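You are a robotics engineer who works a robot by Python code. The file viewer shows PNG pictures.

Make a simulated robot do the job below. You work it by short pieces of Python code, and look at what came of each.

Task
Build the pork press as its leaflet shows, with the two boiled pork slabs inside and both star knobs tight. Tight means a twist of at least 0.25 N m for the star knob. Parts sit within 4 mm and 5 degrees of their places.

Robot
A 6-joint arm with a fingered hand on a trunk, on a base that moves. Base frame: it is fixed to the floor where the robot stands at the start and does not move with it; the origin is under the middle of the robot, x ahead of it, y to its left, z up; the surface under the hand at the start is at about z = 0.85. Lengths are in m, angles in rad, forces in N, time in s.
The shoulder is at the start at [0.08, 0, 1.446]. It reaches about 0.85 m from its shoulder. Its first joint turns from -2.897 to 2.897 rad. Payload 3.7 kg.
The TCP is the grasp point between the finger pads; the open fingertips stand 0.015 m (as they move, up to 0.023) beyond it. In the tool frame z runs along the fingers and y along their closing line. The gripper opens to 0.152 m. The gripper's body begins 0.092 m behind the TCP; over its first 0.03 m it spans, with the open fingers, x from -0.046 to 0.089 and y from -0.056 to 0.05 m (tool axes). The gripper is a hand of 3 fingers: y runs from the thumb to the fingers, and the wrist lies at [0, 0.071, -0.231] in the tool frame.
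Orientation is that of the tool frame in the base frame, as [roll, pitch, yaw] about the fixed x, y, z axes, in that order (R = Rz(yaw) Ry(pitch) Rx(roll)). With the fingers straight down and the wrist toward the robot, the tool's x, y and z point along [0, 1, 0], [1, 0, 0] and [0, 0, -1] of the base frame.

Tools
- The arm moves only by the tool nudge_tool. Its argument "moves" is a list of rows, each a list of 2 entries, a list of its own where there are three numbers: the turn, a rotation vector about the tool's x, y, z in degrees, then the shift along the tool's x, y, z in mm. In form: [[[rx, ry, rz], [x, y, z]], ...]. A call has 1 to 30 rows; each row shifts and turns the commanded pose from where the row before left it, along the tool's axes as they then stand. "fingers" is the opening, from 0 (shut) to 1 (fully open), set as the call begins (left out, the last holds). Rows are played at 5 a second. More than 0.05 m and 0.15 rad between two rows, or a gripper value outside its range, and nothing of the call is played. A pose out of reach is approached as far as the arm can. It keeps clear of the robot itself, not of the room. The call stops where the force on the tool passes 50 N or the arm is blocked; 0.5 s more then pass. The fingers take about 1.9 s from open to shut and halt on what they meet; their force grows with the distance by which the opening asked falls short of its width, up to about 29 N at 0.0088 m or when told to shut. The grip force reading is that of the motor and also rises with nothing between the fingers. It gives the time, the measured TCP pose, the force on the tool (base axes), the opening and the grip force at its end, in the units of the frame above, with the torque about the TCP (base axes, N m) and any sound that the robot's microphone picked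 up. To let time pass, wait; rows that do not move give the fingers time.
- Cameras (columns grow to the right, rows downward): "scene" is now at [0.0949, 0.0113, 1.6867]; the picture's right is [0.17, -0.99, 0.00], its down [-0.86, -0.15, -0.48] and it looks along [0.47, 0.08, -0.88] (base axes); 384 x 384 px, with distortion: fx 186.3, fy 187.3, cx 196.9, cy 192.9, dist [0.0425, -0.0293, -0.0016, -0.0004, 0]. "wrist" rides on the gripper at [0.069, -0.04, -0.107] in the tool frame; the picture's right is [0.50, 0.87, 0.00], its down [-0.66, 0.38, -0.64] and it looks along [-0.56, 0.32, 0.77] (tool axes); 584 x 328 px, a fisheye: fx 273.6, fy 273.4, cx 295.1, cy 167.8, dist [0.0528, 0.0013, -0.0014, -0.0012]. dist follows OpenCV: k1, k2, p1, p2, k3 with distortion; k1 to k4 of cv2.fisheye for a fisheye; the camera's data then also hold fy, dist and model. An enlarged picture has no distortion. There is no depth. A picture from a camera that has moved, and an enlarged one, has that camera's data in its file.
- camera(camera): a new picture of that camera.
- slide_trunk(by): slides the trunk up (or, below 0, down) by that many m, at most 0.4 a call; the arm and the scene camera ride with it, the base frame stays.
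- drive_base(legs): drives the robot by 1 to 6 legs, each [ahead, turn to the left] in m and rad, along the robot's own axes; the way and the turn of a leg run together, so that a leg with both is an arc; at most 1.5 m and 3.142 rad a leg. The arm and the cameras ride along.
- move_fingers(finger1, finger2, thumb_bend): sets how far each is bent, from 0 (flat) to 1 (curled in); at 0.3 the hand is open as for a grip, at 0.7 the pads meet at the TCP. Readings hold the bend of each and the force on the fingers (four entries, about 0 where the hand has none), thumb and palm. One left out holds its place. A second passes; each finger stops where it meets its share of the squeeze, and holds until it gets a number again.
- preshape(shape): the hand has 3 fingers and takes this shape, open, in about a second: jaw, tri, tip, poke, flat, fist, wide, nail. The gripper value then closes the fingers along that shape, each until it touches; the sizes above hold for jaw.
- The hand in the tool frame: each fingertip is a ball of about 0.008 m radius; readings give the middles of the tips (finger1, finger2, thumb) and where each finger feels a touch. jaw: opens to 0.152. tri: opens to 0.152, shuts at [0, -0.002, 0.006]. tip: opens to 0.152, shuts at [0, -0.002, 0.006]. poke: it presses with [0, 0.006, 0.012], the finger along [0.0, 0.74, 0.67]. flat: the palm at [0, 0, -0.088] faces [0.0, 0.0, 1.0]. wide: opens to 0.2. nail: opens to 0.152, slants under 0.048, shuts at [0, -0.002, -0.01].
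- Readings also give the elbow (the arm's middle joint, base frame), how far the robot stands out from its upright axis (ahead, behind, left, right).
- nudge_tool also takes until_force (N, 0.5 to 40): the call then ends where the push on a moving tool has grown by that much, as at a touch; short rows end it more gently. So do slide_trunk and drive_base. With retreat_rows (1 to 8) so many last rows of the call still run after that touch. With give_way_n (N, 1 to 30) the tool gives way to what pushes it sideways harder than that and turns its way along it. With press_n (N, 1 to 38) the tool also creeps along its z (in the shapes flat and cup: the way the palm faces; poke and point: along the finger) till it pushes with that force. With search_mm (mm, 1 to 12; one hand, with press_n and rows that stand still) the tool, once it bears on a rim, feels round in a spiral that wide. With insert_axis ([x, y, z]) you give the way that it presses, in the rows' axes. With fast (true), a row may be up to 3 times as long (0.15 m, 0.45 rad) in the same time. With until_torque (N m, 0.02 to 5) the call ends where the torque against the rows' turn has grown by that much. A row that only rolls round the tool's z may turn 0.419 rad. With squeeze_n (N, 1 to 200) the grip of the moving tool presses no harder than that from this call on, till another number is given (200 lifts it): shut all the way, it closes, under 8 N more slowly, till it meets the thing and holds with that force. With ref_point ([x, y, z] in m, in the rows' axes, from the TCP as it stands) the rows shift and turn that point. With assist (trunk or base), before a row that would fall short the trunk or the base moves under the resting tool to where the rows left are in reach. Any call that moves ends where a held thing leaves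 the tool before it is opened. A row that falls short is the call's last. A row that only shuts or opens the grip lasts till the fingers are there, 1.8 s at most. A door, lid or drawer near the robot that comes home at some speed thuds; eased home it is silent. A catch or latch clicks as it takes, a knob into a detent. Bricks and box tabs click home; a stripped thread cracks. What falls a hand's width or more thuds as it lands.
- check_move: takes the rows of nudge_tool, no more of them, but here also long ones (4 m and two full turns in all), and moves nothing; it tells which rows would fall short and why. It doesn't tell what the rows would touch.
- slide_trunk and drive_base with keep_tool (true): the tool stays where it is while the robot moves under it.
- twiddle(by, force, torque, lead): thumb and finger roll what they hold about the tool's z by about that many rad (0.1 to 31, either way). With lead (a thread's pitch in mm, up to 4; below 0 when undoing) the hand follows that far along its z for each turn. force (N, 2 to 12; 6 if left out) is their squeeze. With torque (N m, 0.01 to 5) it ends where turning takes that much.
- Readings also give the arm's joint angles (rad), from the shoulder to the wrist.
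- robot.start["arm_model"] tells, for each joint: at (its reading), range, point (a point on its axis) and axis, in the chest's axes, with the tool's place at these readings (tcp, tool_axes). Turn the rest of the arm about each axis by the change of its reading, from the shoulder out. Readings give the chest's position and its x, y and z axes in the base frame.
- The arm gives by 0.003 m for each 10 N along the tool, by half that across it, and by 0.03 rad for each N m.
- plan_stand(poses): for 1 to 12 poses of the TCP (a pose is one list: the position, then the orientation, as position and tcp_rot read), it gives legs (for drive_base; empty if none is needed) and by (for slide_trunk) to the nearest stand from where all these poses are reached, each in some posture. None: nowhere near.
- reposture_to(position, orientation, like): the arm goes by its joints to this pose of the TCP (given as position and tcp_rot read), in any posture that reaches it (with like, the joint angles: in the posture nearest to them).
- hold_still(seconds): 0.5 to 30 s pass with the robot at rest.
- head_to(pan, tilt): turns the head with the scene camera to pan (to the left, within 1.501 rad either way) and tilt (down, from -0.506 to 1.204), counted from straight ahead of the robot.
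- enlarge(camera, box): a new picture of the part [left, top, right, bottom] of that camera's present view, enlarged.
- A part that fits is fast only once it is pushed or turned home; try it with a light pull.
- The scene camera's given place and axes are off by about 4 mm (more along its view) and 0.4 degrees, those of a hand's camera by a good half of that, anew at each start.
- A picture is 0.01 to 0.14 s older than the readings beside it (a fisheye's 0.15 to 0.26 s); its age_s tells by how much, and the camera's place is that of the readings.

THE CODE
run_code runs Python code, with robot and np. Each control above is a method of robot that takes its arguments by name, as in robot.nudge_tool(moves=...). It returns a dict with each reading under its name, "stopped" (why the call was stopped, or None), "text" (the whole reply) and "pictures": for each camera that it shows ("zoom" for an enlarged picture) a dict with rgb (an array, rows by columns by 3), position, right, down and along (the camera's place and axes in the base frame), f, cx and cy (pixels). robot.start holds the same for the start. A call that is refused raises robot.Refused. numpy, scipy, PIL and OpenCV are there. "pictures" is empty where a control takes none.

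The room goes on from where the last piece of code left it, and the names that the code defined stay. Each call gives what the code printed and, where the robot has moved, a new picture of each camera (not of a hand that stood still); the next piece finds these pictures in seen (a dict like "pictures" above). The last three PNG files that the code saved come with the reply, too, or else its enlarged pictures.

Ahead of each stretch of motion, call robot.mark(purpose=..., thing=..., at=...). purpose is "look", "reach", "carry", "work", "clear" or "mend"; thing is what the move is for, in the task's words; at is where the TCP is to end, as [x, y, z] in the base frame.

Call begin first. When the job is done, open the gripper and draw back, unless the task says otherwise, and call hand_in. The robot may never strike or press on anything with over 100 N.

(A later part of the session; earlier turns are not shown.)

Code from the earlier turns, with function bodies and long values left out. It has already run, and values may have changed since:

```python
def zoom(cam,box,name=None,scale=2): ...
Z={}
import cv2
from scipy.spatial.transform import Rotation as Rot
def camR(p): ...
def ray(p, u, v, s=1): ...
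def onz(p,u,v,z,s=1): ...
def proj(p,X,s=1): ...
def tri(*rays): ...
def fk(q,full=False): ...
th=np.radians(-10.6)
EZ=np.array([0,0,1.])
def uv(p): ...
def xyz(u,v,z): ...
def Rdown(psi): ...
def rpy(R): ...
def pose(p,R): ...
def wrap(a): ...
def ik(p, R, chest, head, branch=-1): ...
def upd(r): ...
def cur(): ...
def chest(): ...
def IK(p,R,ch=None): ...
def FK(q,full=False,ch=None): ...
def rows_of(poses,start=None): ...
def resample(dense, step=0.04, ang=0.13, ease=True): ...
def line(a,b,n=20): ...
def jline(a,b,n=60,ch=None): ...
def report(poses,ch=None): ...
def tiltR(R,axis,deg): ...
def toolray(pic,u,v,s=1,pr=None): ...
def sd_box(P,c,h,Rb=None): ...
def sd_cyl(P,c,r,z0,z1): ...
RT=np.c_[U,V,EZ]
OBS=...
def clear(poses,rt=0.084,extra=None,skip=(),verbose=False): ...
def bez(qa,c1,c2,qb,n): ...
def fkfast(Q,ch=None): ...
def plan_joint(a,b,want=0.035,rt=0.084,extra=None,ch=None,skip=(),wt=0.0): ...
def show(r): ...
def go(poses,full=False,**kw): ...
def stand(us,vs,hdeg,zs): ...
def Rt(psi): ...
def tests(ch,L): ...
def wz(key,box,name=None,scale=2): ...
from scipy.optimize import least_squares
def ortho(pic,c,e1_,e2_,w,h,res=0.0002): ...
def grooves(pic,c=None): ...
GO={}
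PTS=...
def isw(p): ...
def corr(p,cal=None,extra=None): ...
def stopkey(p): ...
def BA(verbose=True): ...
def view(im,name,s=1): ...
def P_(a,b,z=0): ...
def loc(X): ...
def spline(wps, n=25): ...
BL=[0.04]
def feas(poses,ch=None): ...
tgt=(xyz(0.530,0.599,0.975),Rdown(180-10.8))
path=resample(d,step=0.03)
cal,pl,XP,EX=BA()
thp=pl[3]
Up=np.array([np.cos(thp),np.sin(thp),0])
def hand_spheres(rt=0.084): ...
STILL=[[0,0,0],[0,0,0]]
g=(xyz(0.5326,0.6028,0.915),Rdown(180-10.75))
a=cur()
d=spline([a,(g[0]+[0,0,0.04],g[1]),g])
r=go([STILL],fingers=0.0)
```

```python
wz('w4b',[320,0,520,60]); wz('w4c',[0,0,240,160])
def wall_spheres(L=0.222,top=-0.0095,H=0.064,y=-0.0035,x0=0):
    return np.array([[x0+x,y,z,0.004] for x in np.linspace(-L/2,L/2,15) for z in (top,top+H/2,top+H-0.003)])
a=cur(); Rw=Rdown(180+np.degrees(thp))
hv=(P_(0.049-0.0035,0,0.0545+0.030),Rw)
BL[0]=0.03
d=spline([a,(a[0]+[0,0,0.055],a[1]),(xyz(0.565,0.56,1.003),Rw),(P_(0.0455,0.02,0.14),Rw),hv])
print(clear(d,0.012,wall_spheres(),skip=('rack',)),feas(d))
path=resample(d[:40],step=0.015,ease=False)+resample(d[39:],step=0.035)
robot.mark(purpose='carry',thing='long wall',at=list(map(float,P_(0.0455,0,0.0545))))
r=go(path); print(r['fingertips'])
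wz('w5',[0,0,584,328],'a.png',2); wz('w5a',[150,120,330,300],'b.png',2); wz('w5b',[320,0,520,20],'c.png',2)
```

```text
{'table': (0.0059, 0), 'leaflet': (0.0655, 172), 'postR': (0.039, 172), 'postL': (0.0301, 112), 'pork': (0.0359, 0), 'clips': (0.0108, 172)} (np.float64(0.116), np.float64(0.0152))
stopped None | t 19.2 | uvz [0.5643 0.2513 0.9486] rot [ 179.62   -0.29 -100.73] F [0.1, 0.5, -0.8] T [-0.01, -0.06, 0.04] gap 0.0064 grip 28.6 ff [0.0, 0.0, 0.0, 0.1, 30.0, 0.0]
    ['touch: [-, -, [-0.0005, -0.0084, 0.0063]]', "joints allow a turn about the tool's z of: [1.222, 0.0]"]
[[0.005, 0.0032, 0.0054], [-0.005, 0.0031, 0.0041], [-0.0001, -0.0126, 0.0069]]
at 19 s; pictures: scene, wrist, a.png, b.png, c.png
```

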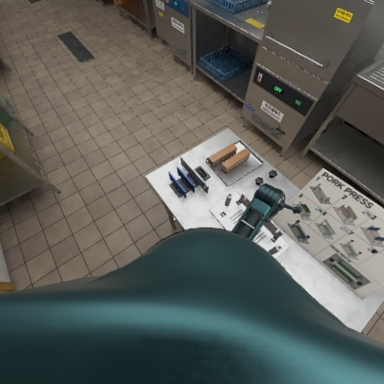

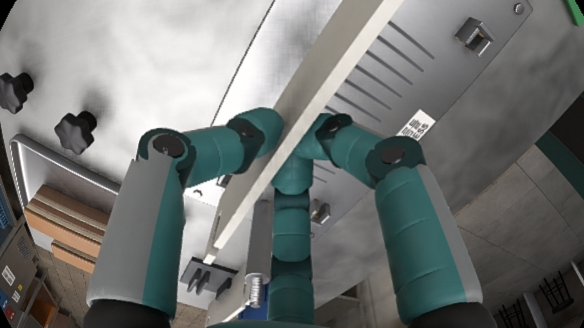

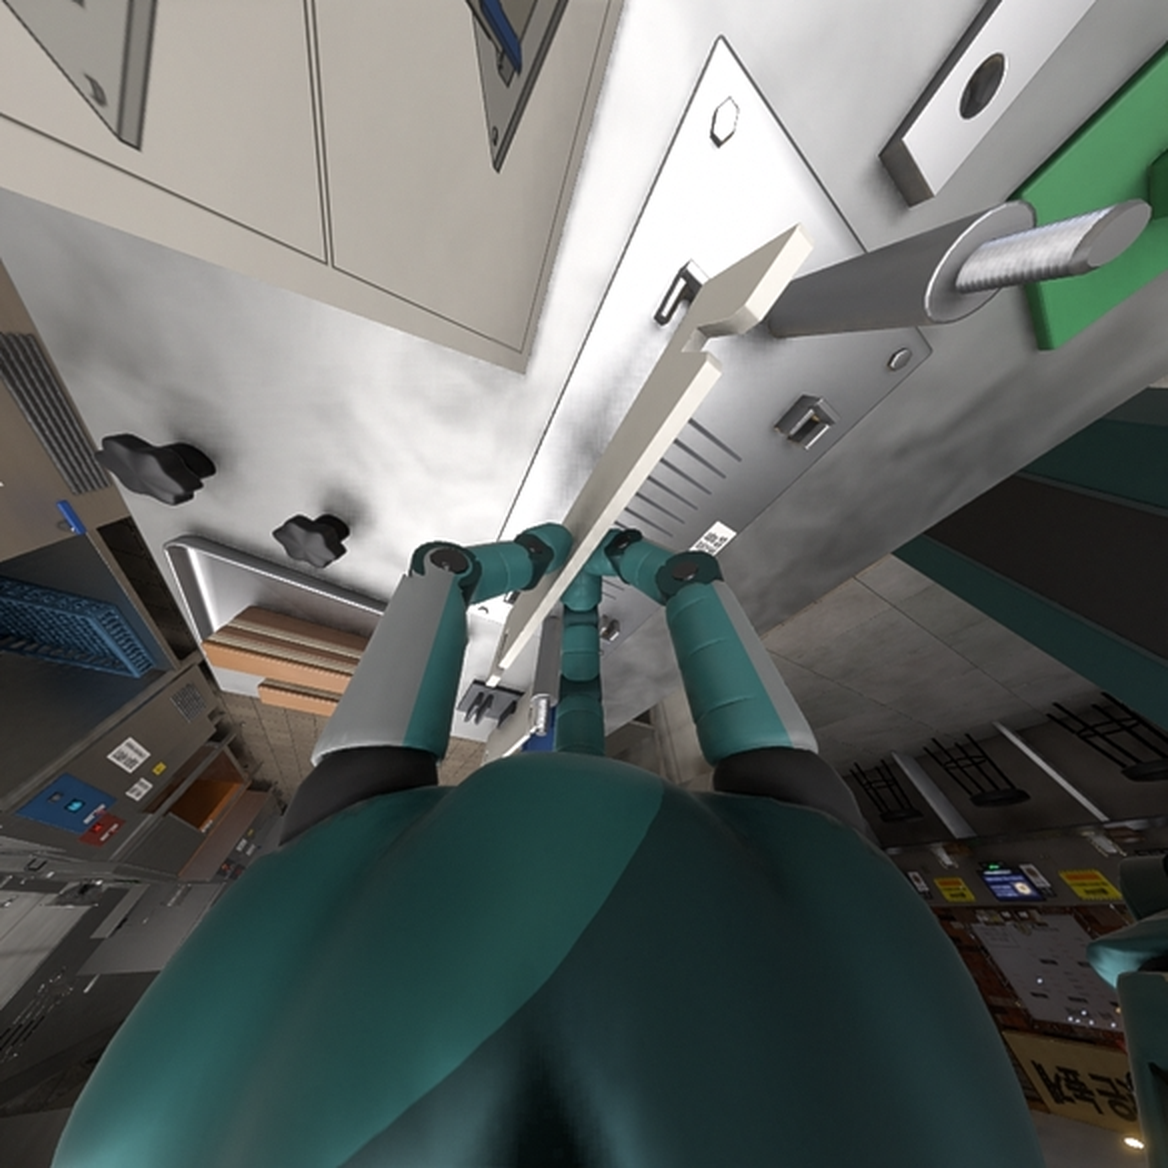

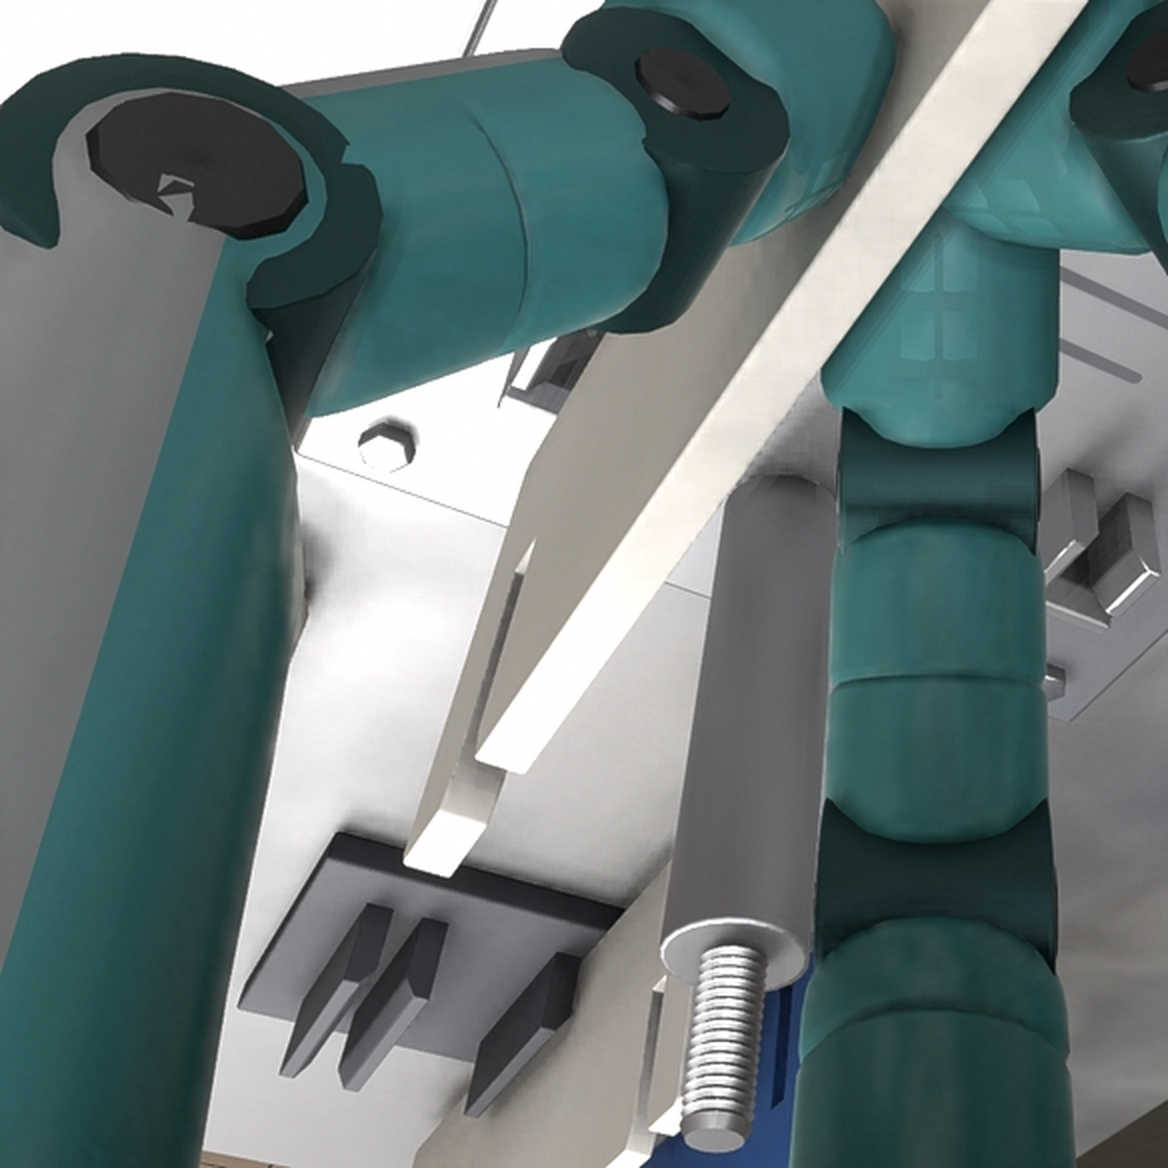

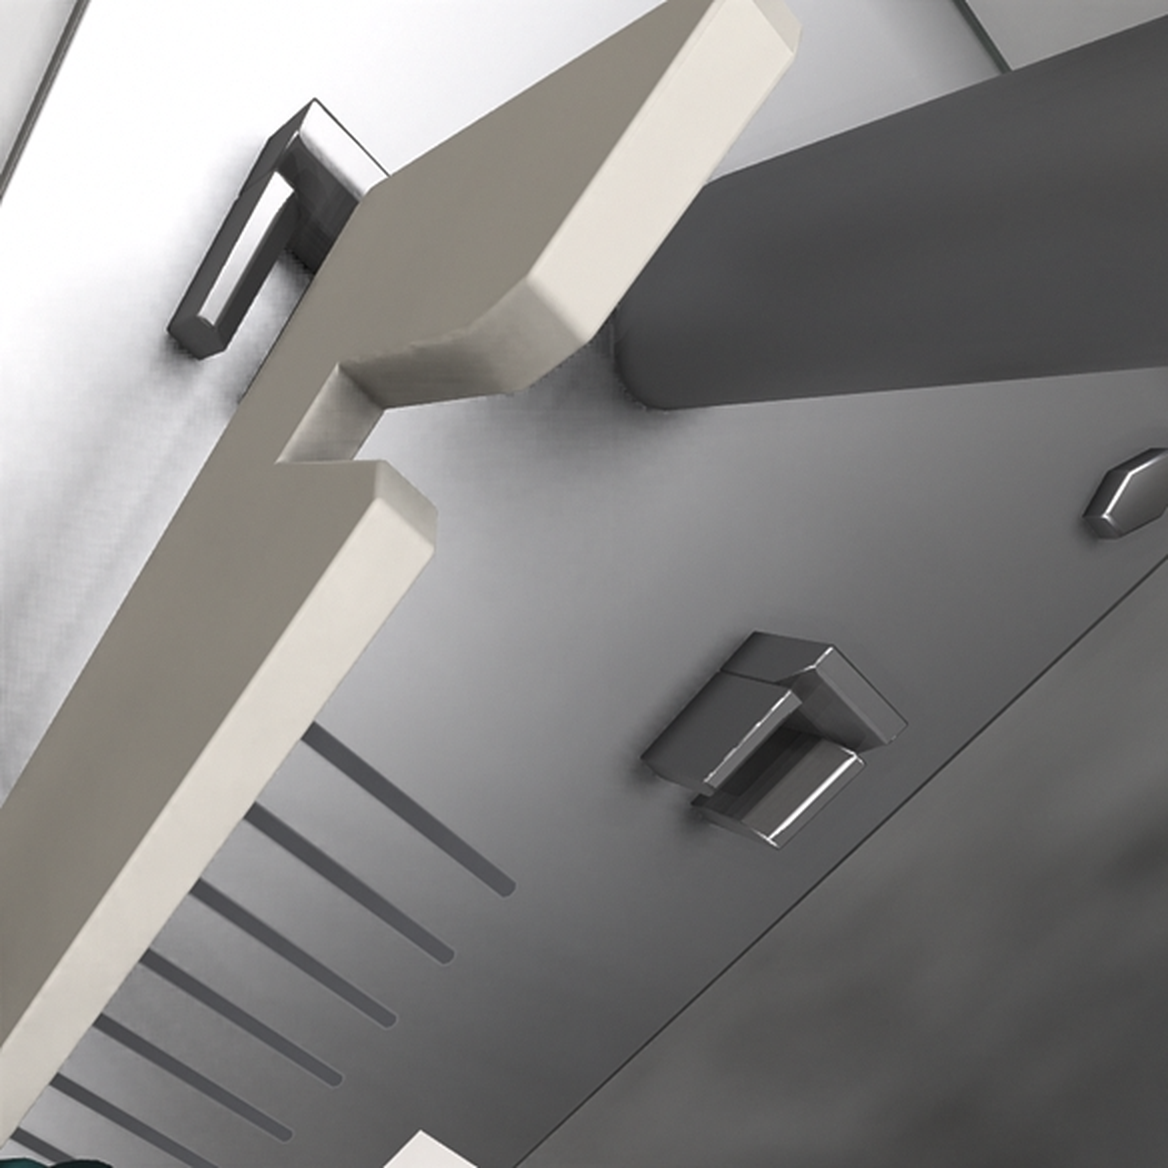

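```python
PTS['boltFR']['w5']=(725,119,2); PTS['boltNR']['w5']=(900,357,2); PTS['boltFL']['w5a']=(385,450,2)
PTS['cFR']['w5']=(722,37,2); PTS['cNR']['w5']=(931,349,2); PTS['barH1']['w5']=(983,85,2)
PTS['studR']['w5']=(1119,235,2); PTS['shR']['w5']=(980,263,2)
PTS['studL']['w5a']=(715,1139,2); PTS['shL']['w5a']=(735,955,2)
PTS['cFL']=dict(w5a=(298,452,2),s2base=(386,44,3),base=(285,154,3))
PTS['boltNL']['w4']=(1090,163,2)
PTS['w2MRf']['w4']=(815,456,2); PTS['w2MRn']['w4']=(828,470,2)
PTS['g0n']=dict(w5b=(509,887,2),baseR=(295,557,3)); 
for n in list(PTS):
    if 'w2a' in PTS[n]:
        del PTS[n]['w2a']
        if len(PTS[n])<2: del PTS[n]
cal,pl,XP,EX=BA()
CAL=cal; PC=pl[:3].copy(); thp=pl[3]; Up=np.array([np.cos(thp),np.sin(thp),0]);Vp=np.array([-Up[1],Up[0],0])
for n in XP: print(n,uv(XP[n]),loc(XP[n]).round(1))
def cz(k): return corr(Z[k],None,EX.get(stopkey(Z[k])))
def pnp(obs,p0,R0,prior=None):
    # obs: (key,(u,v,s),model point in mm)
    def res(x):
        R=R0@Rot.from_rotvec(x[3:]).as_matrix(); o=[(proj(cz(k),p0+x[:3]+R@np.array(m)/1000,q[2])[0]-q[:2])/q[2] for k,q,m in obs]
        if prior is not None: o.append(x/prior)
        return np.concatenate(o)
    s=least_squares(res,np.zeros(6),x_scale='jac',loss='soft_l1',f_scale=1.5); sd=np.sqrt(np.diag(np.linalg.inv(s.jac.T@s.jac)))
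    print('res',s.fun.round(1),'sd',sd[:3]*1000,np.degrees(sd[3:]))
    return p0+s.x[:3],R0@Rot.from_rotvec(s.x[3:]).as_matrix()
p,R=cur()
obs=[('w5b',(374,500,2),(84.4,-2.9,0)),('w5b',(432,549,2),(84.4,2.9,0)),('w5a',(474,757,2),(-84.4,-2.9,0)),('w5a',(522,773,2),(-84.4,2.9,0)),
('w5a',(404,863,2),(-110,-2.9,0)),('w5a',(450,878,2),(-110,2.9,0)),('w5b',(372,190,2),(110.5,-3,64)),('w5a',(531,463,2),(-110.5,-3,64)),('w5b',(793,52,2),(110,2.9,0))]
wp,wR=pnp(obs,p+R@[0,-0.0035,-0.0095],R)
print('in tool',R.T@(wp-p)*1000,np.degrees(Rot.from_matrix(R.T@wR).as_rotvec()))
for m in [(111,0,64),(-111,0,64),(0,0,0)]: print(m,loc(wp+wR@np.array(m)/1000))
w=cz('w5b')
for n,q in dict(nr_far_bot_open=(642,759),nr_far_bot_end=(721,671),nr_stop_bot=(754,632),fr_far_bot_open=(167,328),fr_far_bot_in=(240,197)).items(): print(n,loc(onz(w,*q,PC[2],2)))
for h in (0.016,0.018):
  for n,q in dict(nr_stop_far=(832,644),nr_stop_near=(907,723),nr_fc_open=(703,785),nr_nc_open=(778,849),nr_nc_end=(864,760),fr_stop_far=(315,98),fr_fc_open=(197,314),fr_fc_end=(277,171)).items(): print(h,n,loc(onz(w,*q,PC[2]+h,2)))
```

```text
cost 75.81477782090177 429
scene [-0.8873 -3.5533 -4.3203] [-0.3108  0.2173  0.1694] sd [1.3149 1.941  2.3378] [0.1043 0.0876 0.0834]
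wrist [1.3033 0.5486 3.6947] [ 0.0133 -0.177   0.1968] sd [0.3623 1.6516 1.9702] [0.0766 0.084  0.0831]
px -0.3164879185541215 plate [0.5192 0.2545 0.8596] -10.872259914680962 [0.0136 0.0386] sd [0.3232 0.2917 2.6497] 0.08587512954428822
{'h': 0.43, 'w1': 0.16, 'w1b': 0.23, 'base': 0.2, 's2base': 0.14, 'baseR': 0.28, 's1base': 0.27, 'w2TR/s2rack': 1.12, 'studR/s2base': 1.15, 'studR/baseR': 0.93, 'studR/w0a': 1.15, 'shR/w0a': 2.01, 'shR/w5': 3.48, 'boltNR/w0b': 0.99, 'boltNR/w1': 0.92, 'boltNR/w5': 2.02, 'boltNL/w4': 1.1, 'boltFR/w5': 1.06, 'barH1/w0b': 1.28, 'cFR/w0a': 1.39, 'cFR/w5': 1.6, 'cNR/baseR': 1.55, 'cNR/w0b': 1.28, 'cNR/w5': 2.06, 'w2MRf/w4': 2.2, 'cFL/w5a': 0.94}
(False, np.float64(0.095), np.float64(0.011), np.float64(1.687)) [0.0354 0.0144 0.0104] [0.0051 0.0129 0.0112]
(False, np.float64(0.204), np.float64(0.142), np.float64(1.687)) [-0.0404 -0.0327 -0.0319] [-0.0089 -0.0101 -0.009 ]
(True, np.float64(0.424), np.float64(0.085), np.float64(1.149)) [-0.0471 -0.1922 -0.2842] [ 0.0123 -0.0631  0.0397]
(True, np.float64(0.497), np.float64(0.04), np.float64(1.03)) [ 0.0139 -0.384   0.5885] [-0.0013  0.0567 -0.0583]
(True, np.float64(0.629), np.float64(0.068), np.float64(1.056)) [ 0.1229  1.7536 -0.071 ] [-0.0219 -0.0042  0.034 ]
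(True, np.float64(0.658), np.float64(0.416), np.float64(1.082)) [-0.1116 -0.0893 -0.0268] [ 0.0134  0.0016 -0.0076]
(True, np.float64(0.662), np.float64(0.419), np.float64(1.023)) [ 0.0407  0.0349 -0.0232] [-0.0025  0.0011 -0.0058]
w2TR [0.4831 0.4932 0.923 ] [-37.2 238.5  63.4]
w2BR [0.4833 0.4934 0.8582] [-37.  238.7  -1.4]
w2TL [0.4837 0.7167 0.9222] [-37.7 461.9  62.7]
w2BL [0.4863 0.7216 0.8521] [-35.1 466.9  -7.5]
w1TR [0.5331 0.4934 0.923 ] [ 12.7 238.9  63.5]
w1BR [0.5335 0.4938 0.858 ] [ 13.1 239.3  -1.6]
w1TL [0.534  0.7168 0.9217] [ 12.6 462.3  62.1]
w1BL [0.5378 0.7221 0.8506] [ 16.4 467.7  -9. ]
b1TR [0.4338 0.5367 0.9211] [-86.8 281.8  61.6]
b1TL [0.4335 0.6752 0.9218] [-87.7 420.3  62.2]
b1BR [0.4333 0.5364 0.8578] [-87.2 281.5  -1.8]
studR [0.5192 0.117  0.9698] [   0.7 -137.6  110.3]
studL [0.521  0.3933 0.9682] [  1.2 138.7 108.7]
shR [0.5185 0.1173 0.9451] [  -0.  -137.2   85.5]
shL [0.5213 0.3927 0.943 ] [  1.5 138.2  83.4]
boltNR [0.448  0.0997 0.8618] [ -70.5 -155.2    2.2]
boltNL [0.4497 0.4104 0.8613] [-70.2 155.5   1.7]
boltFL [0.5922 0.411  0.8578] [ 72.3 156.8  -1.8]
boltFR [0.5885 0.0988 0.8623] [  70.1 -155.4    2.7]
barH1 [0.5113 0.0458 0.861 ] [  -6.9 -208.8    1.4]
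cFR [0.6021 0.0865 0.8593] [  83.7 -167.7   -0.3]
cNR [0.4345 0.0877 0.8587] [ -83.9 -167.2   -0.9]
w1TLf [0.54   0.7165 0.9223] [ 18.6 462.   62.7]
w1MRf [0.5387 0.5196 0.9251] [ 18.2 265.2  65.5]
w1MRn [0.5331 0.5198 0.9248] [ 12.6 265.3  65.2]
w2MRf [0.4884 0.5203 0.9227] [-32.1 265.6  63.1]
w2MRn [0.4827 0.5204 0.9234] [-37.8 265.7  63.8]
cFL [0.6061 0.4226 0.8552] [ 86.1 168.5  -4.4]
g0n [0.482  0.1794 0.8587] [-36.8 -75.3  -0.9]
res [-1.2 -1.2  0.2  1.7 -0.3  0.1  0.9  0.3 -0.4 -1.2  0.2 -1.7 -1.7  0.9 -0.2  3.1  1.7 -0.3] sd [0.099  0.1231 0.1644] [0.2024 0.1208 0.05  ]
in tool [ -3.1051  -7.1273 -11.0225] [-1.2786  0.8594  0.5077]
(111, 0, 64) [  49.7851 -112.1174   38.2543]
(-111, 0, 64) [ 51.126  109.8335  33.7805]
(0, 0, 0) [52.3063  0.1361 99.9778]
nr_far_bot_open [-38.8746 -99.3678   0.    ]
nr_far_bot_end [ -38.8551 -113.0632    0.    ]
nr_stop_bot [ -38.5834 -118.6022    0.    ]
fr_far_bot_open [  59.1075 -100.1799    0.    ]
fr_far_bot_in [  58.7299 -113.797     0.    ]
0.016 nr_stop_far [ -39.2919 -119.1013   16.    ]
0.016 nr_stop_near [ -58.1356 -118.9846   16.    ]
0.016 nr_fc_open [-39.7932 -99.2161  16.    ]
0.016 nr_nc_open [-58.0562 -99.5036  16.    ]
0.016 nr_nc_end [ -57.4549 -113.153    16.    ]
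0.016 fr_stop_far [  58.6644 -119.7831   16.    ]
0.016 fr_fc_open [  58.794  -100.3246   16.    ]
0.016 fr_fc_end [  58.5226 -113.6894   16.    ]
0.018 nr_stop_far [ -37.9172 -118.5386   18.    ]
0.018 nr_stop_near [ -56.5503 -118.4232   18.    ]
0.018 nr_fc_open [-38.4129 -98.8757  18.    ]
0.018 nr_nc_open [-56.4718 -99.16    18.    ]
0.018 nr_nc_end [ -55.8772 -112.6568   18.    ]
0.018 fr_stop_far [  58.9441 -119.2128   18.    ]
0.018 fr_fc_open [ 59.0723 -99.9718  18.    ]
0.018 fr_fc_end [  58.804  -113.1872   18.    ]
at 19 s; pictures: none, as the robot has not moved
```

```python
def align(ka,kb):
    A,B_=Z[ka],Z[kb]  # warp A into B by the given intrinsics, then find the remaining shift
    h,w=B_['rgb'].shape[:2]; xx,yy=np.meshgrid(np.arange(w),np.arange(h))
    mx=((xx-B_['cx'])/B_['f']*A['f']+A['cx']).astype(np.float32); my=((yy-B_['cy'])/B_['f']*A['f']+A['cy']).astype(np.float32)
    a=cv2.cvtColor(cv2.remap(A['rgb'],mx,my,cv2.INTER_CUBIC),cv2.COLOR_RGB2GRAY).astype(np.float32); b=cv2.cvtColor(B_['rgb'],cv2.COLOR_RGB2GRAY).astype(np.float32)
    b=cv2.GaussianBlur(b,(0,0),max(0.5,0.5*B_['f']/A['f']))
    M=np.eye(2,3,dtype=np.float32); m=((mx>2)&(my>2)&(mx<581)&(my<581)).astype(np.uint8)
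    cc,M=cv2.findTransformECC(b,a,M,cv2.MOTION_AFFINE,(3,100,1e-6),m,3)
    print(ka,kb,'ratio',round(B_['f']/A['f'],2),'cc',round(cc,3),M.round(4).tolist(),'centre shift',M@[292,292,1]-292)
for k in ('w5','w5a','w5b'): print(k,{a:b for a,b in Z[k].items() if a!='rgb'})
align('w5','w5a');align('w5','w5b');align('w4','w4a');align('h','w0a');align('h','w0b')
wz('w5n',[0,0,584,328]); wz('w5bn',[320,0,520,20]); print({a:b for a,b in Z['w5n'].items() if a!='rgb'})
align('w5','w5n'); align('w5b','w5bn')
```

```text
w5 {'position': array([0.6291, 0.068 , 1.0558]), 'right': array([-0.9435, -0.3313,  0.0059]), 'down': array([-0.2504,  0.7245,  0.6422]), 'along': array([-0.2171,  0.6044, -0.7665]), 'f': 136.2, 'cx': 291.8, 'cy': 291.8, 'age_s': 0.205}
w5a {'position': array([0.6291, 0.068 , 1.0558]), 'right': array([-0.9435, -0.3313,  0.0059]), 'down': array([-0.2504,  0.7245,  0.6422]), 'along': array([-0.2171,  0.6044, -0.7665]), 'f': 768.8, 'cx': 478.2, 'cy': 147.5, 'age_s': 0.205}
w5b {'position': array([0.6291, 0.068 , 1.0558]), 'right': array([-0.9435, -0.3313,  0.0059]), 'down': array([-0.2504,  0.7245,  0.6422]), 'along': array([-0.2171,  0.6044, -0.7665]), 'f': 536.3, 'cx': -53.6, 'cy': 688.3, 'age_s': 0.205}
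w5 w5a ratio 5.64 cc 0.989 [[1.000599980354309, -0.0005000000237487257, -1.5282000303268433], [-0.00019999999494757503, 1.000100016593933, -0.6150000095367432]] centre shift [-1.4961 -0.6492]
w5 w5b ratio 3.94 cc 0.986 [[0.9994999766349792, -0.0, -0.6360999941825867], [-0.00019999999494757503, 0.9993000030517578, -0.4117000102996826]] centre shift [-0.7872 -0.6536]
w4 w4a ratio 3.28 cc 0.994 [[1.0003000497817993, 9.999999747378752e-05, -0.8241999745368958], [9.999999747378752e-05, 0.9994000196456909, -0.19750000536441803]] centre shift [-0.7103 -0.3579]
h w0a ratio 3.93 cc 0.994 [[0.9997000098228455, 0.0, -0.7195000052452087], [-0.00019999999494757503, 0.9998000264167786, -0.3930000066757202]] centre shift [-0.8025 -0.5053]
h w0b ratio 2.47 cc 0.986 [[1.0003000497817993, 0.0005000000237487257, -0.7391999959945679], [-0.0007999999797903001, 0.9988999962806702, 0.2198999971151352]] centre shift [-0.5062 -0.3343]
{'position': array([0.6291, 0.068 , 1.0558]), 'right': array([-0.9435, -0.3313,  0.0059]), 'down': array([-0.2504,  0.7245,  0.6422]), 'along': array([-0.2171,  0.6044, -0.7665]), 'f': 136.2, 'cx': 291.8, 'cy': 291.8, 'age_s': 0.205}
w5 w5n ratio 1.0 cc 1.0 [[1.0, -0.0, 0.002300000051036477], [-0.0, 1.0, 0.0038999998942017555]] centre shift [-0.0015  0.0009]
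w5b w5bn ratio 1.0 cc 1.0 [[1.0, 0.0, -0.00419999985024333], [-9.999999747378752e-05, 1.0, 0.03460000082850456]] centre shift [0.0025 0.0055]
at 19 s; pictures: 065_zoom.png, 066_zoom.png
```

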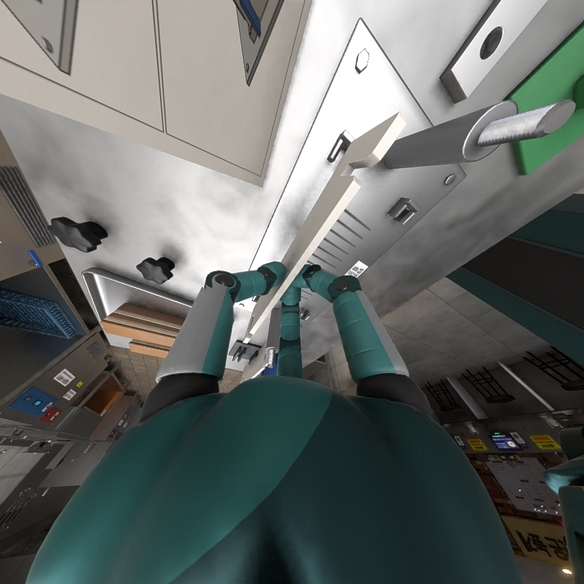

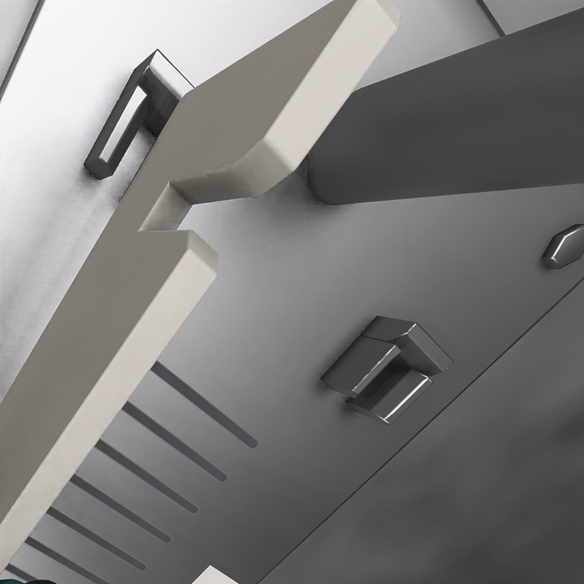

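```python
r=upd(robot.hold_still(seconds=0.6)); show(r); print(r['fingertips'])
wz('w6',[0,0,584,328]); wz('w6a',[150,120,330,300],'a.png',2); wz('w6b',[320,0,530,20],'b.png',2); wz('w6c',[400,0,584,10],'c.png',2)
align('w5a','w6a'); align('w5','w6')
print(Z['w6']['position'],Z['w5']['position'])
```

```text
stopped None | t 19.8 | uvz [0.5643 0.2515 0.9491] rot [ 179.74   -0.29 -100.73] F [-0.5, -0.7, -0.2] T [0.02, 0.05, 0.0] gap 0.0064 grip 29.4 ff [0.1, 0.0, 0.1, 0.0, 30.1, 0.0]
[[0.005, 0.0032, 0.0054], [-0.005, 0.0031, 0.0041], [-0.0001, -0.0126, 0.0069]]
w5a w6a ratio 1.0 cc 0.972 [[0.998199999332428, 0.003599999938160181, 0.3303999900817871], [0.0031999999191612005, 0.9814000129699707, 0.33799999952316284]] centre shift [ 0.8576 -4.1473]
w5 w6 ratio 1.0 cc 0.99 [[0.9871000051498413, -0.0017000000225380063, 4.22730016708374], [-0.0013000000035390258, 0.9962999820709229, 0.020800000056624413]] centre shift [-0.0532 -1.4459]
[0.6289 0.0684 1.0563] [0.6291 0.068  1.0558]
at 20 s; pictures: scene, wrist, a.png, b.png, c.png
```

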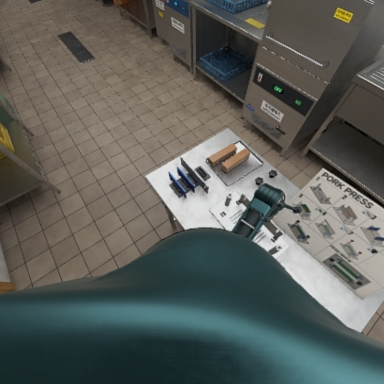

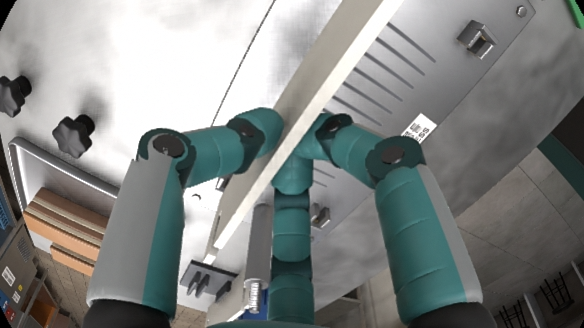

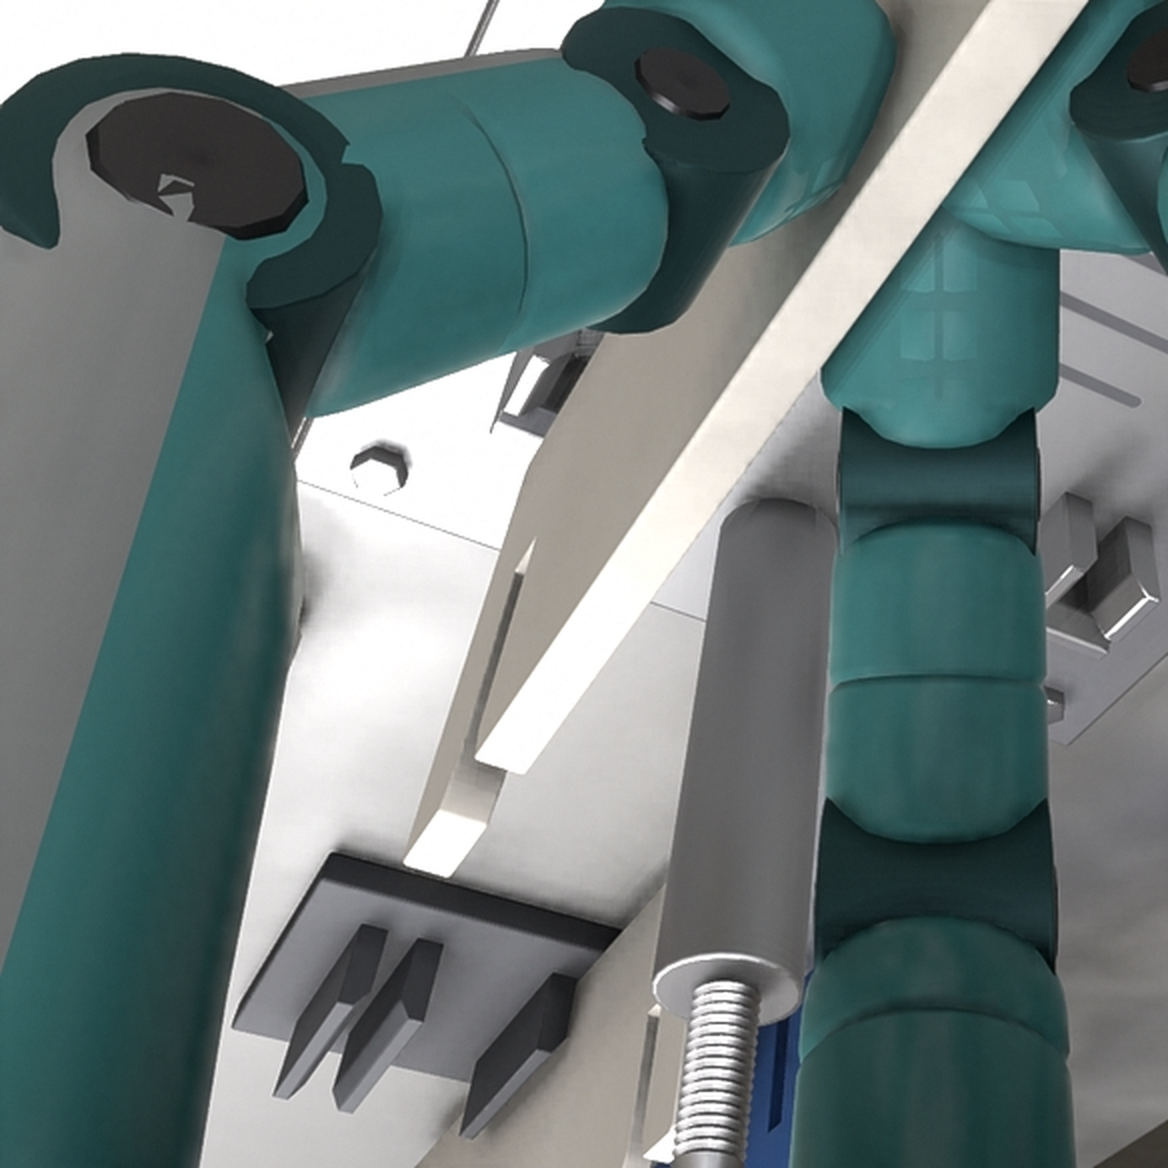

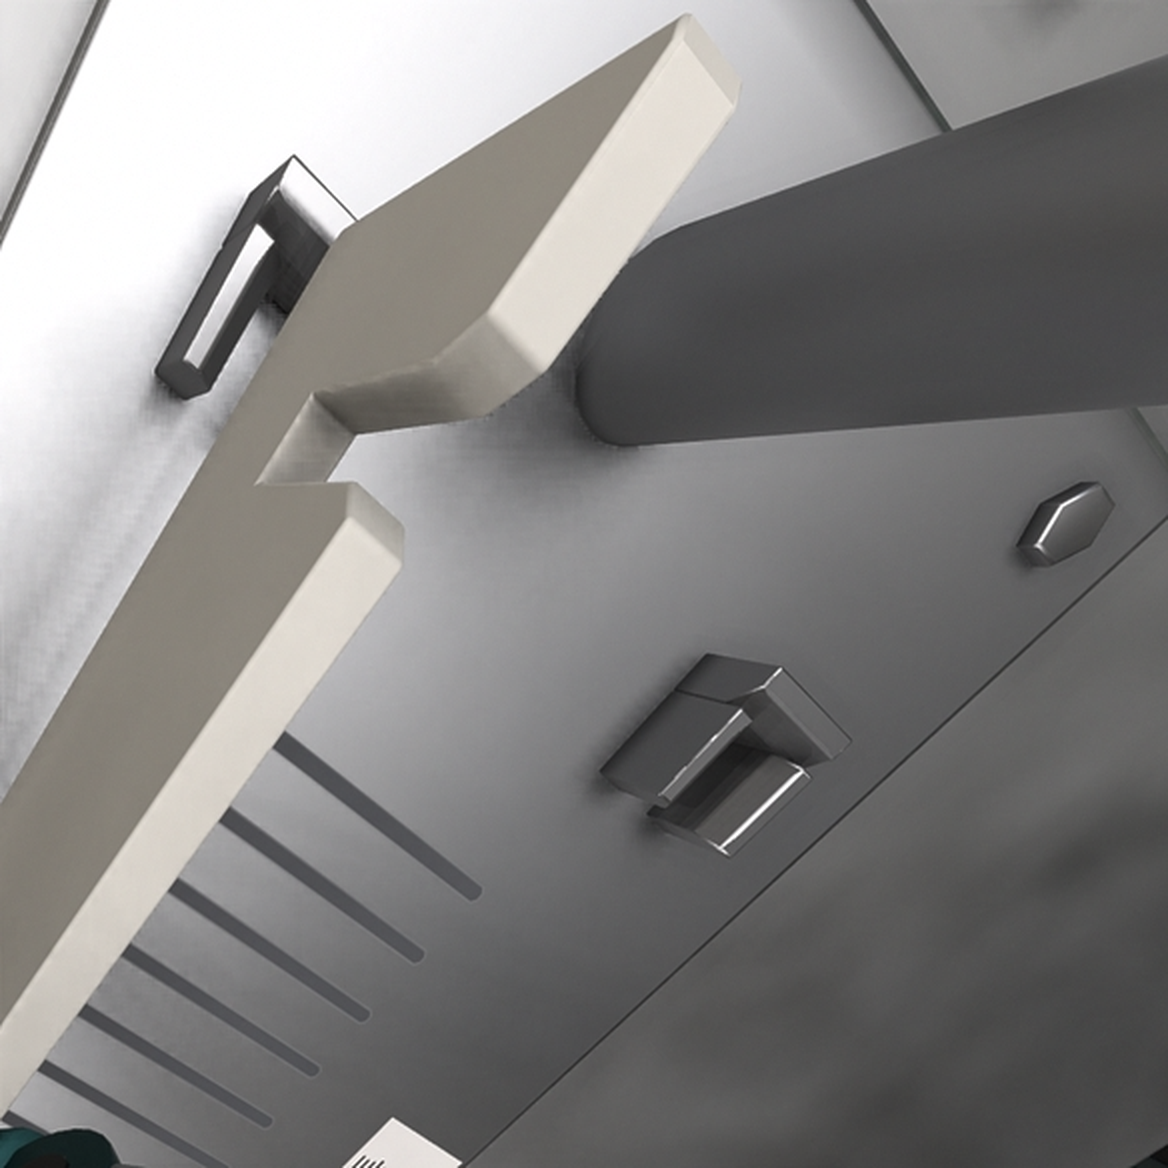

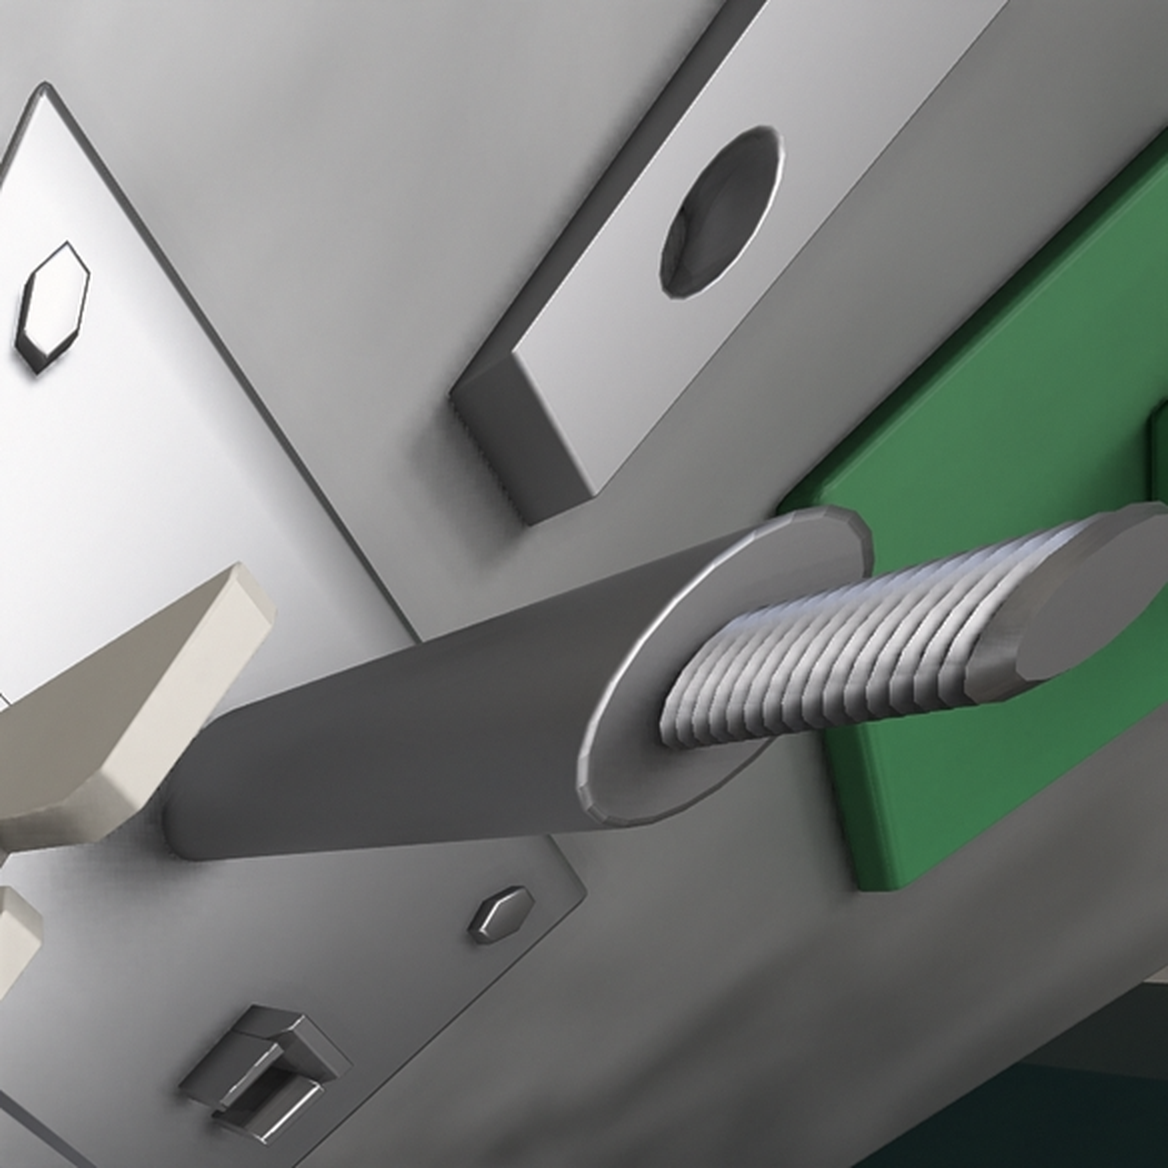

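```python
import inspect
for n in list(PTS):
    for k in ('w5','w5a','w5b'): PTS[n].pop(k,None)
PTS['boltFR']['w6c']=(56,301,2); PTS['boltNR']['w6b']=(1075,519,2); PTS['boltFL']['w6a']=(378,476,2)
PTS['cFR']['w6c']=(45,88,2); PTS['cNR']['w6c']=(584,893,2); PTS['barH1']['w6c']=(722,211,2)
PTS['studR']['w6c']=(1103,590,2); PTS['shR']['w6c']=(727,665,2)
PTS['shL']['w6a']=(728,991,2); PTS['g0n']['w6b']=(474,891,2)
PTS['barC1']=dict(w6c=(513,351,2),w0b=(1113,685,2),baseR=(764,552,3))
PTS['barC2']=dict(w6c=(595,497,2),w0b=(1023,620,2),baseR=(733,644,3))
PTS['lidNL']=dict(w6c=(900,888,2),w0b=(415,222,2),baseR=(636,1100,3))
LOOSE={stopkey(Z[k]) for k in ('w1','w3','w2a')}
def BA(verbose=True):
    names=list(PTS); X0=np.array([tri(*[ray(corr(Z[k]),*o) for k,o in PTS[n].items()])[0] for n in names])
    keys=sorted({stopkey(Z[k]) for k in list(GO)+[k for n in PTS for k in PTS[n]]})
    SG=np.array([[3e-3]*3+[1e-2]*3 if k in LOOSE else [3e-4]*3+[1e-3]*3 for k in keys])
    def unpack(x):
        cal=dict(scene=x[:6],wrist=x[6:12],px=x[12]); pl=x[13:19]; ex=x[19:19+6*len(keys)].reshape(-1,6); X=x[19+6*len(keys):].reshape(-1,3); return cal,pl,ex,X
    KI={k:keys.index(stopkey(Z[k])) for k in list(GO)+[k for n in PTS for k in PTS[n]]}
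    def res(x,det=False):
        cal,pl,ex,X=unpack(x); out=[]; C={}; D={}
        def cam(k):
            if k not in C: C[k]=corr(Z[k],cal,ex[KI[k]])
            return C[k]
        Up=np.array([np.cos(pl[3]),np.sin(pl[3]),0]);Vp=np.array([-Up[1],Up[0],0])
        for k,g in GO.items():
            if not g: continue
            M=np.array([pl[:3]+Vp*(i-5.5)*pl[4]+Up*s*pl[5] for i in g for s in (1,-1)])
            e=(proj(cam(k),M)-np.concatenate([g[i] for i in g])); out.append(e.ravel()/0.5); D[k]=np.sqrt((e**2).mean())
        for n,P in zip(names,X):
            for k,(a,b,s) in PTS[n].items():
                e=(proj(cam(k),P,s)[0]-(a,b))/s; out.append(e/(max(1.0,Z[k]['f']/300) if isw(Z[k]) else 0.6)); D[n+'/'+k]=np.linalg.norm(e)
        out+=[x[:3]/0.004,x[3:6]/0.007,x[6:9]/0.002,x[9:12]/0.0045,[(x[12]+0.27)/0.1],(ex/SG).ravel()]
        return D if det else np.concatenate(out)
    x0=np.r_[CAL['scene'],CAL['wrist'],CAL['px'],PC,th,0.0136,0.0385,np.zeros(6*len(keys)),X0.ravel()]
    s=least_squares(res,x0,x_scale='jac',loss='soft_l1',f_scale=2,max_nfev=25)
    cal,pl,ex,X=unpack(s.x); cov=np.linalg.inv(s.jac.T@s.jac); sd=np.sqrt(np.diag(cov))
    if verbose:
        print('cost',s.cost,len(s.fun)); 
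        for k,sl in (('scene',slice(0,6)),('wrist',slice(6,12))): print(k,cal[k][:3]*1000,np.degrees(cal[k][3:]),'sd',sd[sl][:3]*1000,np.degrees(sd[sl][3:]))
        print('px',cal['px'],'plate',uv(pl[:3]),np.degrees(pl[3]),pl[4:],'sd',sd[13:16]*1000,np.degrees(sd[16]))
        print({k:round(float(v),2) for k,v in res(s.x,True).items() if v>1.1 or k in GO})
        for k,e in zip(keys,ex): print([float(z) for z in k],e[:3]*1000,np.degrees(e[3:]))
    return cal,pl,dict(zip(names,X)),dict(zip(keys,ex))
def adopt():
    global CAL,PC,thp,Up,Vp
    CAL=cal; PC=pl[:3].copy(); thp=pl[3]; Up=np.array([np.cos(thp),np.sin(thp),0]);Vp=np.array([-Up[1],Up[0],0])
cal,pl,XP,EX=BA(); adopt()
for n in XP: print(n,uv(XP[n]),loc(XP[n]).round(1))
p,R=cur()
obs=[('w6b',(347,519,2),(84.4,-2.9,0)),('w6b',(401,565,2),(84.4,2.9,0)),('w6a',(474,757,2),(-84.4,-2.9,0)),('w6a',(522,773,2),(-84.4,2.9,0)),
('w6a',(404,863,2),(-110,-2.9,0)),('w6a',(450,878,2),(-110,2.9,0)),('w6b',(342,232,2),(111,-3,64)),('w6a',(531,463,2),(-111,-3,64)),('w6b',(736,106,2),(110,2.9,0)),('w6b',(681,44,2),(110,-2.9,0))]
wp,wR=pnp(obs,p+R@[0,-0.0035,-0.0095],R)
print('in tool',R.T@(wp-p)*1000,np.degrees(Rot.from_matrix(R.T@wR).as_rotvec()))
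for m in [(111,0,64),(-111,0,64),(0,0,0)]: print(m,loc(wp+wR@np.array(m)/1000))
w=cz('w6b')
for n,q in dict(nr_far_bot_open=(600,773),nr_far_bot_end=(676,690),nr_stop_bot=(707,654),fr_far_bot_open=(156,371),fr_far_bot_in=(221,251)).items(): print(n,loc(onz(w,*q,PC[2],2)))
for h in (0.016,):
  for n,q in dict(nr_stop_far=(780,665),nr_stop_near=(852,738),nr_nc_open=(729,857),fr_stop_far=(294,155)).items(): print(h,n,loc(onz(w,*q,PC[2]+h,2)))
print('FL stop',loc(onz(cz('w6a'),492,430,PC[2]+0.016,2)))
```

```text
cost 48.64626032024447 443
scene [-0.0289 -3.66   -6.4283] [-0.277   0.1926  0.2062] sd [1.3969 2.2194 2.5109] [0.1271 0.0974 0.1306]
wrist [1.009  1.4243 4.7219] [ 0.2168  0.1046 -0.018 ] sd [0.4573 1.6413 1.9726] [0.0936 0.1049 0.1246]
px -0.3148212941414662 plate [0.5195 0.2541 0.8606] -10.930817722882226 [0.0137 0.0386] sd [0.3887 0.3216 2.6302] 0.1357680305962717
{'h': 0.23, 'w1': 0.15, 'w1b': 0.21, 'base': 0.2, 's2base': 0.14, 'baseR': 0.27, 's1base': 0.25, 'w2TR/s2rack': 1.18, 'studR/w0a': 3.59, 'shR/w0a': 5.97, 'shR/w6c': 1.58, 'shL/w6a': 1.53, 'cFR/w0a': 2.02, 'cNR/baseR': 1.41, 'w2MRf/w4': 1.47, 'barC1/w0b': 1.52}
[0.0, 0.095, 0.011, 1.687] [0.0404 0.0161 0.0418] [-0.0023  0.022   0.0129]
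[0.0, 0.204, 0.142, 1.687] [-0.0406 -0.0349 -0.0704] [-0.0031 -0.018  -0.0088]
[1.0, 0.424, 0.085, 1.149] [ 0.3998 -1.1002 -3.1795] [-0.3479 -0.3786  0.3091]
[1.0, 0.497, 0.04, 1.03] [0.0182 0.0378 0.0065] [-0.005   0.0033  0.0131]
[1.0, 0.629, 0.068, 1.056] [0.0157 0.0396 0.1991] [ 0.0089 -0.0024 -0.0081]
[1.0, 0.658, 0.416, 1.082] [-1.6047  0.2071 -1.7055] [-0.0118 -0.1048  0.1421]
[1.0, 0.662, 0.419, 1.023] [-0.0004 -0.0384 -0.0831] [ 0.0095  0.0088 -0.0102]
w2TR [0.4839 0.4935 0.9234] [-37.  239.2  62.8]
w2BR [0.4838 0.4933 0.8593] [-37.1 239.   -1.3]
w2TL [0.4842 0.7169 0.9236] [-37.9 462.6  63. ]
w2BL [0.4869 0.7219 0.8533] [-35.3 467.7  -7.3]
w1TR [0.5341 0.4937 0.9232] [ 13.2 239.7  62.6]
w1BR [0.5339 0.4937 0.8591] [ 13.  239.7  -1.5]
w1TL [0.5349 0.7174 0.9224] [ 12.7 463.4  61.8]
w1BL [0.5384 0.7224 0.8518] [ 16.2 468.4  -8.8]
b1TR [0.4342 0.5367 0.9223] [-87.  282.1  61.7]
b1TL [0.4342 0.6759 0.9223] [-87.7 421.4  61.7]
b1BR [0.4337 0.5364 0.8589] [-87.4 281.9  -1.7]
studR [0.5189 0.1166 0.9713] [   0.2 -137.5  110.7]
studL [0.5212 0.3927 0.9695] [  0.9 138.7 108.9]
shR [0.5191 0.1162 0.9464] [   0.3 -137.8   85.8]
shL [0.5208 0.3917 0.9462] [  0.5 137.6  85.7]
boltNR [0.4484 0.0989 0.8626] [ -70.2 -155.6    2. ]
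boltNL [0.4504 0.4105 0.862 ] [-70.1 156.    1.4]
boltFL [0.5908 0.4095 0.8626] [ 70.4 155.8   2. ]
boltFR [0.5894 0.0982 0.8622] [  70.8 -155.5    1.6]
barH1 [0.5117 0.0449 0.862 ] [  -6.6 -209.2    1.4]
cFR [0.6032 0.086  0.8583] [  84.7 -167.6   -2.3]
cNR [0.435  0.0871 0.8591] [ -83.6 -167.5   -1.5]
w1TLf [0.5409 0.717  0.9231] [ 18.7 463.   62.5]
w1MRf [0.5397 0.5202 0.9249] [ 18.7 266.3  64.3]
w1MRn [0.5341 0.5204 0.9247] [ 13.1 266.4  64.1]
w2MRf [0.4893 0.5207 0.9229] [-31.8 266.4  62.3]
w2MRn [0.4835 0.5208 0.9238] [-37.6 266.5  63.2]
cFL [0.6066 0.4223 0.8572] [ 86.1 168.8  -3.4]
g0n [0.482  0.1795 0.86  ] [-37.1 -74.8  -0.6]
barC1 [0.5248 0.0651 0.8614] [   6.4 -188.9    0.8]
barC2 [0.4972 0.0646 0.8613] [ -21.2 -189.6    0.7]
lidNL [0.3743 0.051  0.8571] [-144.1 -203.9   -3.5]
res [-0.1 -0.8  0.8  1.5  0.1  0.2  1.3  0.3 -0.4 -0.7  0.1 -1.2  0.8 -0.1 -1.7  4.5  0.3  1.9 -1.8 -5.6] sd [0.1036 0.1194 0.152 ] [0.2254 0.1081 0.0561]
in tool [-2.8404 -6.8133 -8.8073] [-1.0251  0.903   0.274 ]
(111, 0, 64) [  50.0683 -111.7359   35.6087]
(-111, 0, 64) [ 50.289  110.2159  30.9863]
(0, 0, 0) [51.6151  0.5708 97.2675]
nr_far_bot_open [-39.759  -98.6284   0.    ]
nr_far_bot_end [ -39.7592 -112.7059    0.    ]
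nr_stop_bot [ -39.4836 -118.2643    0.    ]
fr_far_bot_open [ 59.0184 -98.8736   0.    ]
fr_far_bot_in [  59.0008 -112.2264    0.    ]
0.016 nr_stop_far [ -40.048  -118.7634   16.    ]
0.016 nr_stop_near [ -59.2147 -118.9736   16.    ]
0.016 nr_nc_open [-59.2909 -99.0418  16.    ]
0.016 fr_stop_far [  58.8929 -118.6685   16.    ]
FL stop [ 58.8618 120.215   16.    ]
at 20 s; pictures: none, as the robot has not moved
```

```python
def descend(goal,slow_from,fast=0.005,slow=0.0015,fix_rows=2):
    # lateral and angular correction in the first rows, then straight down; slower for the last part
    a=cur(); zs=[]; z=a[0][2]
    while z>goal[0][2]+1e-5:
        z=max(goal[0][2],z-(fast if z-fast>=slow_from else slow)); zs.append(z)
    rv=Rot.from_matrix(a[1].T@goal[1]).as_rotvec(); out=[]
    for i,z in enumerate(zs):
        t=min(1,(i+1)/fix_rows); p=a[0]+(goal[0]-a[0])*t; p[2]=z
        out.append((p,a[1]@Rot.from_rotvec(rv*t).as_matrix()))
    return out
p,R=cur()
goal=(p+Up*(-0.0003)+Vp*0.0007-EZ*0.038,Rdown(180-10.75))
path=descend(goal,p[2]-0.026); print(len(path))
r=go(path,until_force=5)
r=upd(robot.hold_still(seconds=0.5)); show(r)
wz('w7',[0,0,584,328]); wz('w7a',[150,120,330,300],'a.png',2); wz('w7b',[320,0,530,20],'b.png',2)
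```

```text
14
stopped stopped in row 7: the force on the tool changed by as much as was asked; the commanded pose now lies on the row's line, as far along as the tool got | t 21.7 | uvz [0.5636 0.2517 0.9234] rot [-179.85    0.29 -100.78] F [-0.9, -2.8, -0.1] T [0.02, 0.02, 0.01] gap 0.0064 grip 28.7 ff [0.1, 0.1, 0.0, 0.1, 30.7, 0.1]
    ['touch: [-, -, [0.0005, -0.008, 0.0058]]', "joints allow a turn about the tool's z of: [1.396, 0.0]", "stopped in row 7: the force on the tool changed by as much as was asked; the commanded pose now lies on the row's line, as far along as the tool got"]
stopped None | t 22.2 | uvz [0.5633 0.2519 0.9238] rot [-179.79    0.23 -100.78] F [-1.2, -3.6, 1.0] T [0.06, -0.01, -0.01] gap 0.0065 grip 29.0 ff [0.0, 0.1, 0.1, 0.1, 30.8, 0.0]
at 22 s; pictures: scene, wrist, a.png, b.png
```

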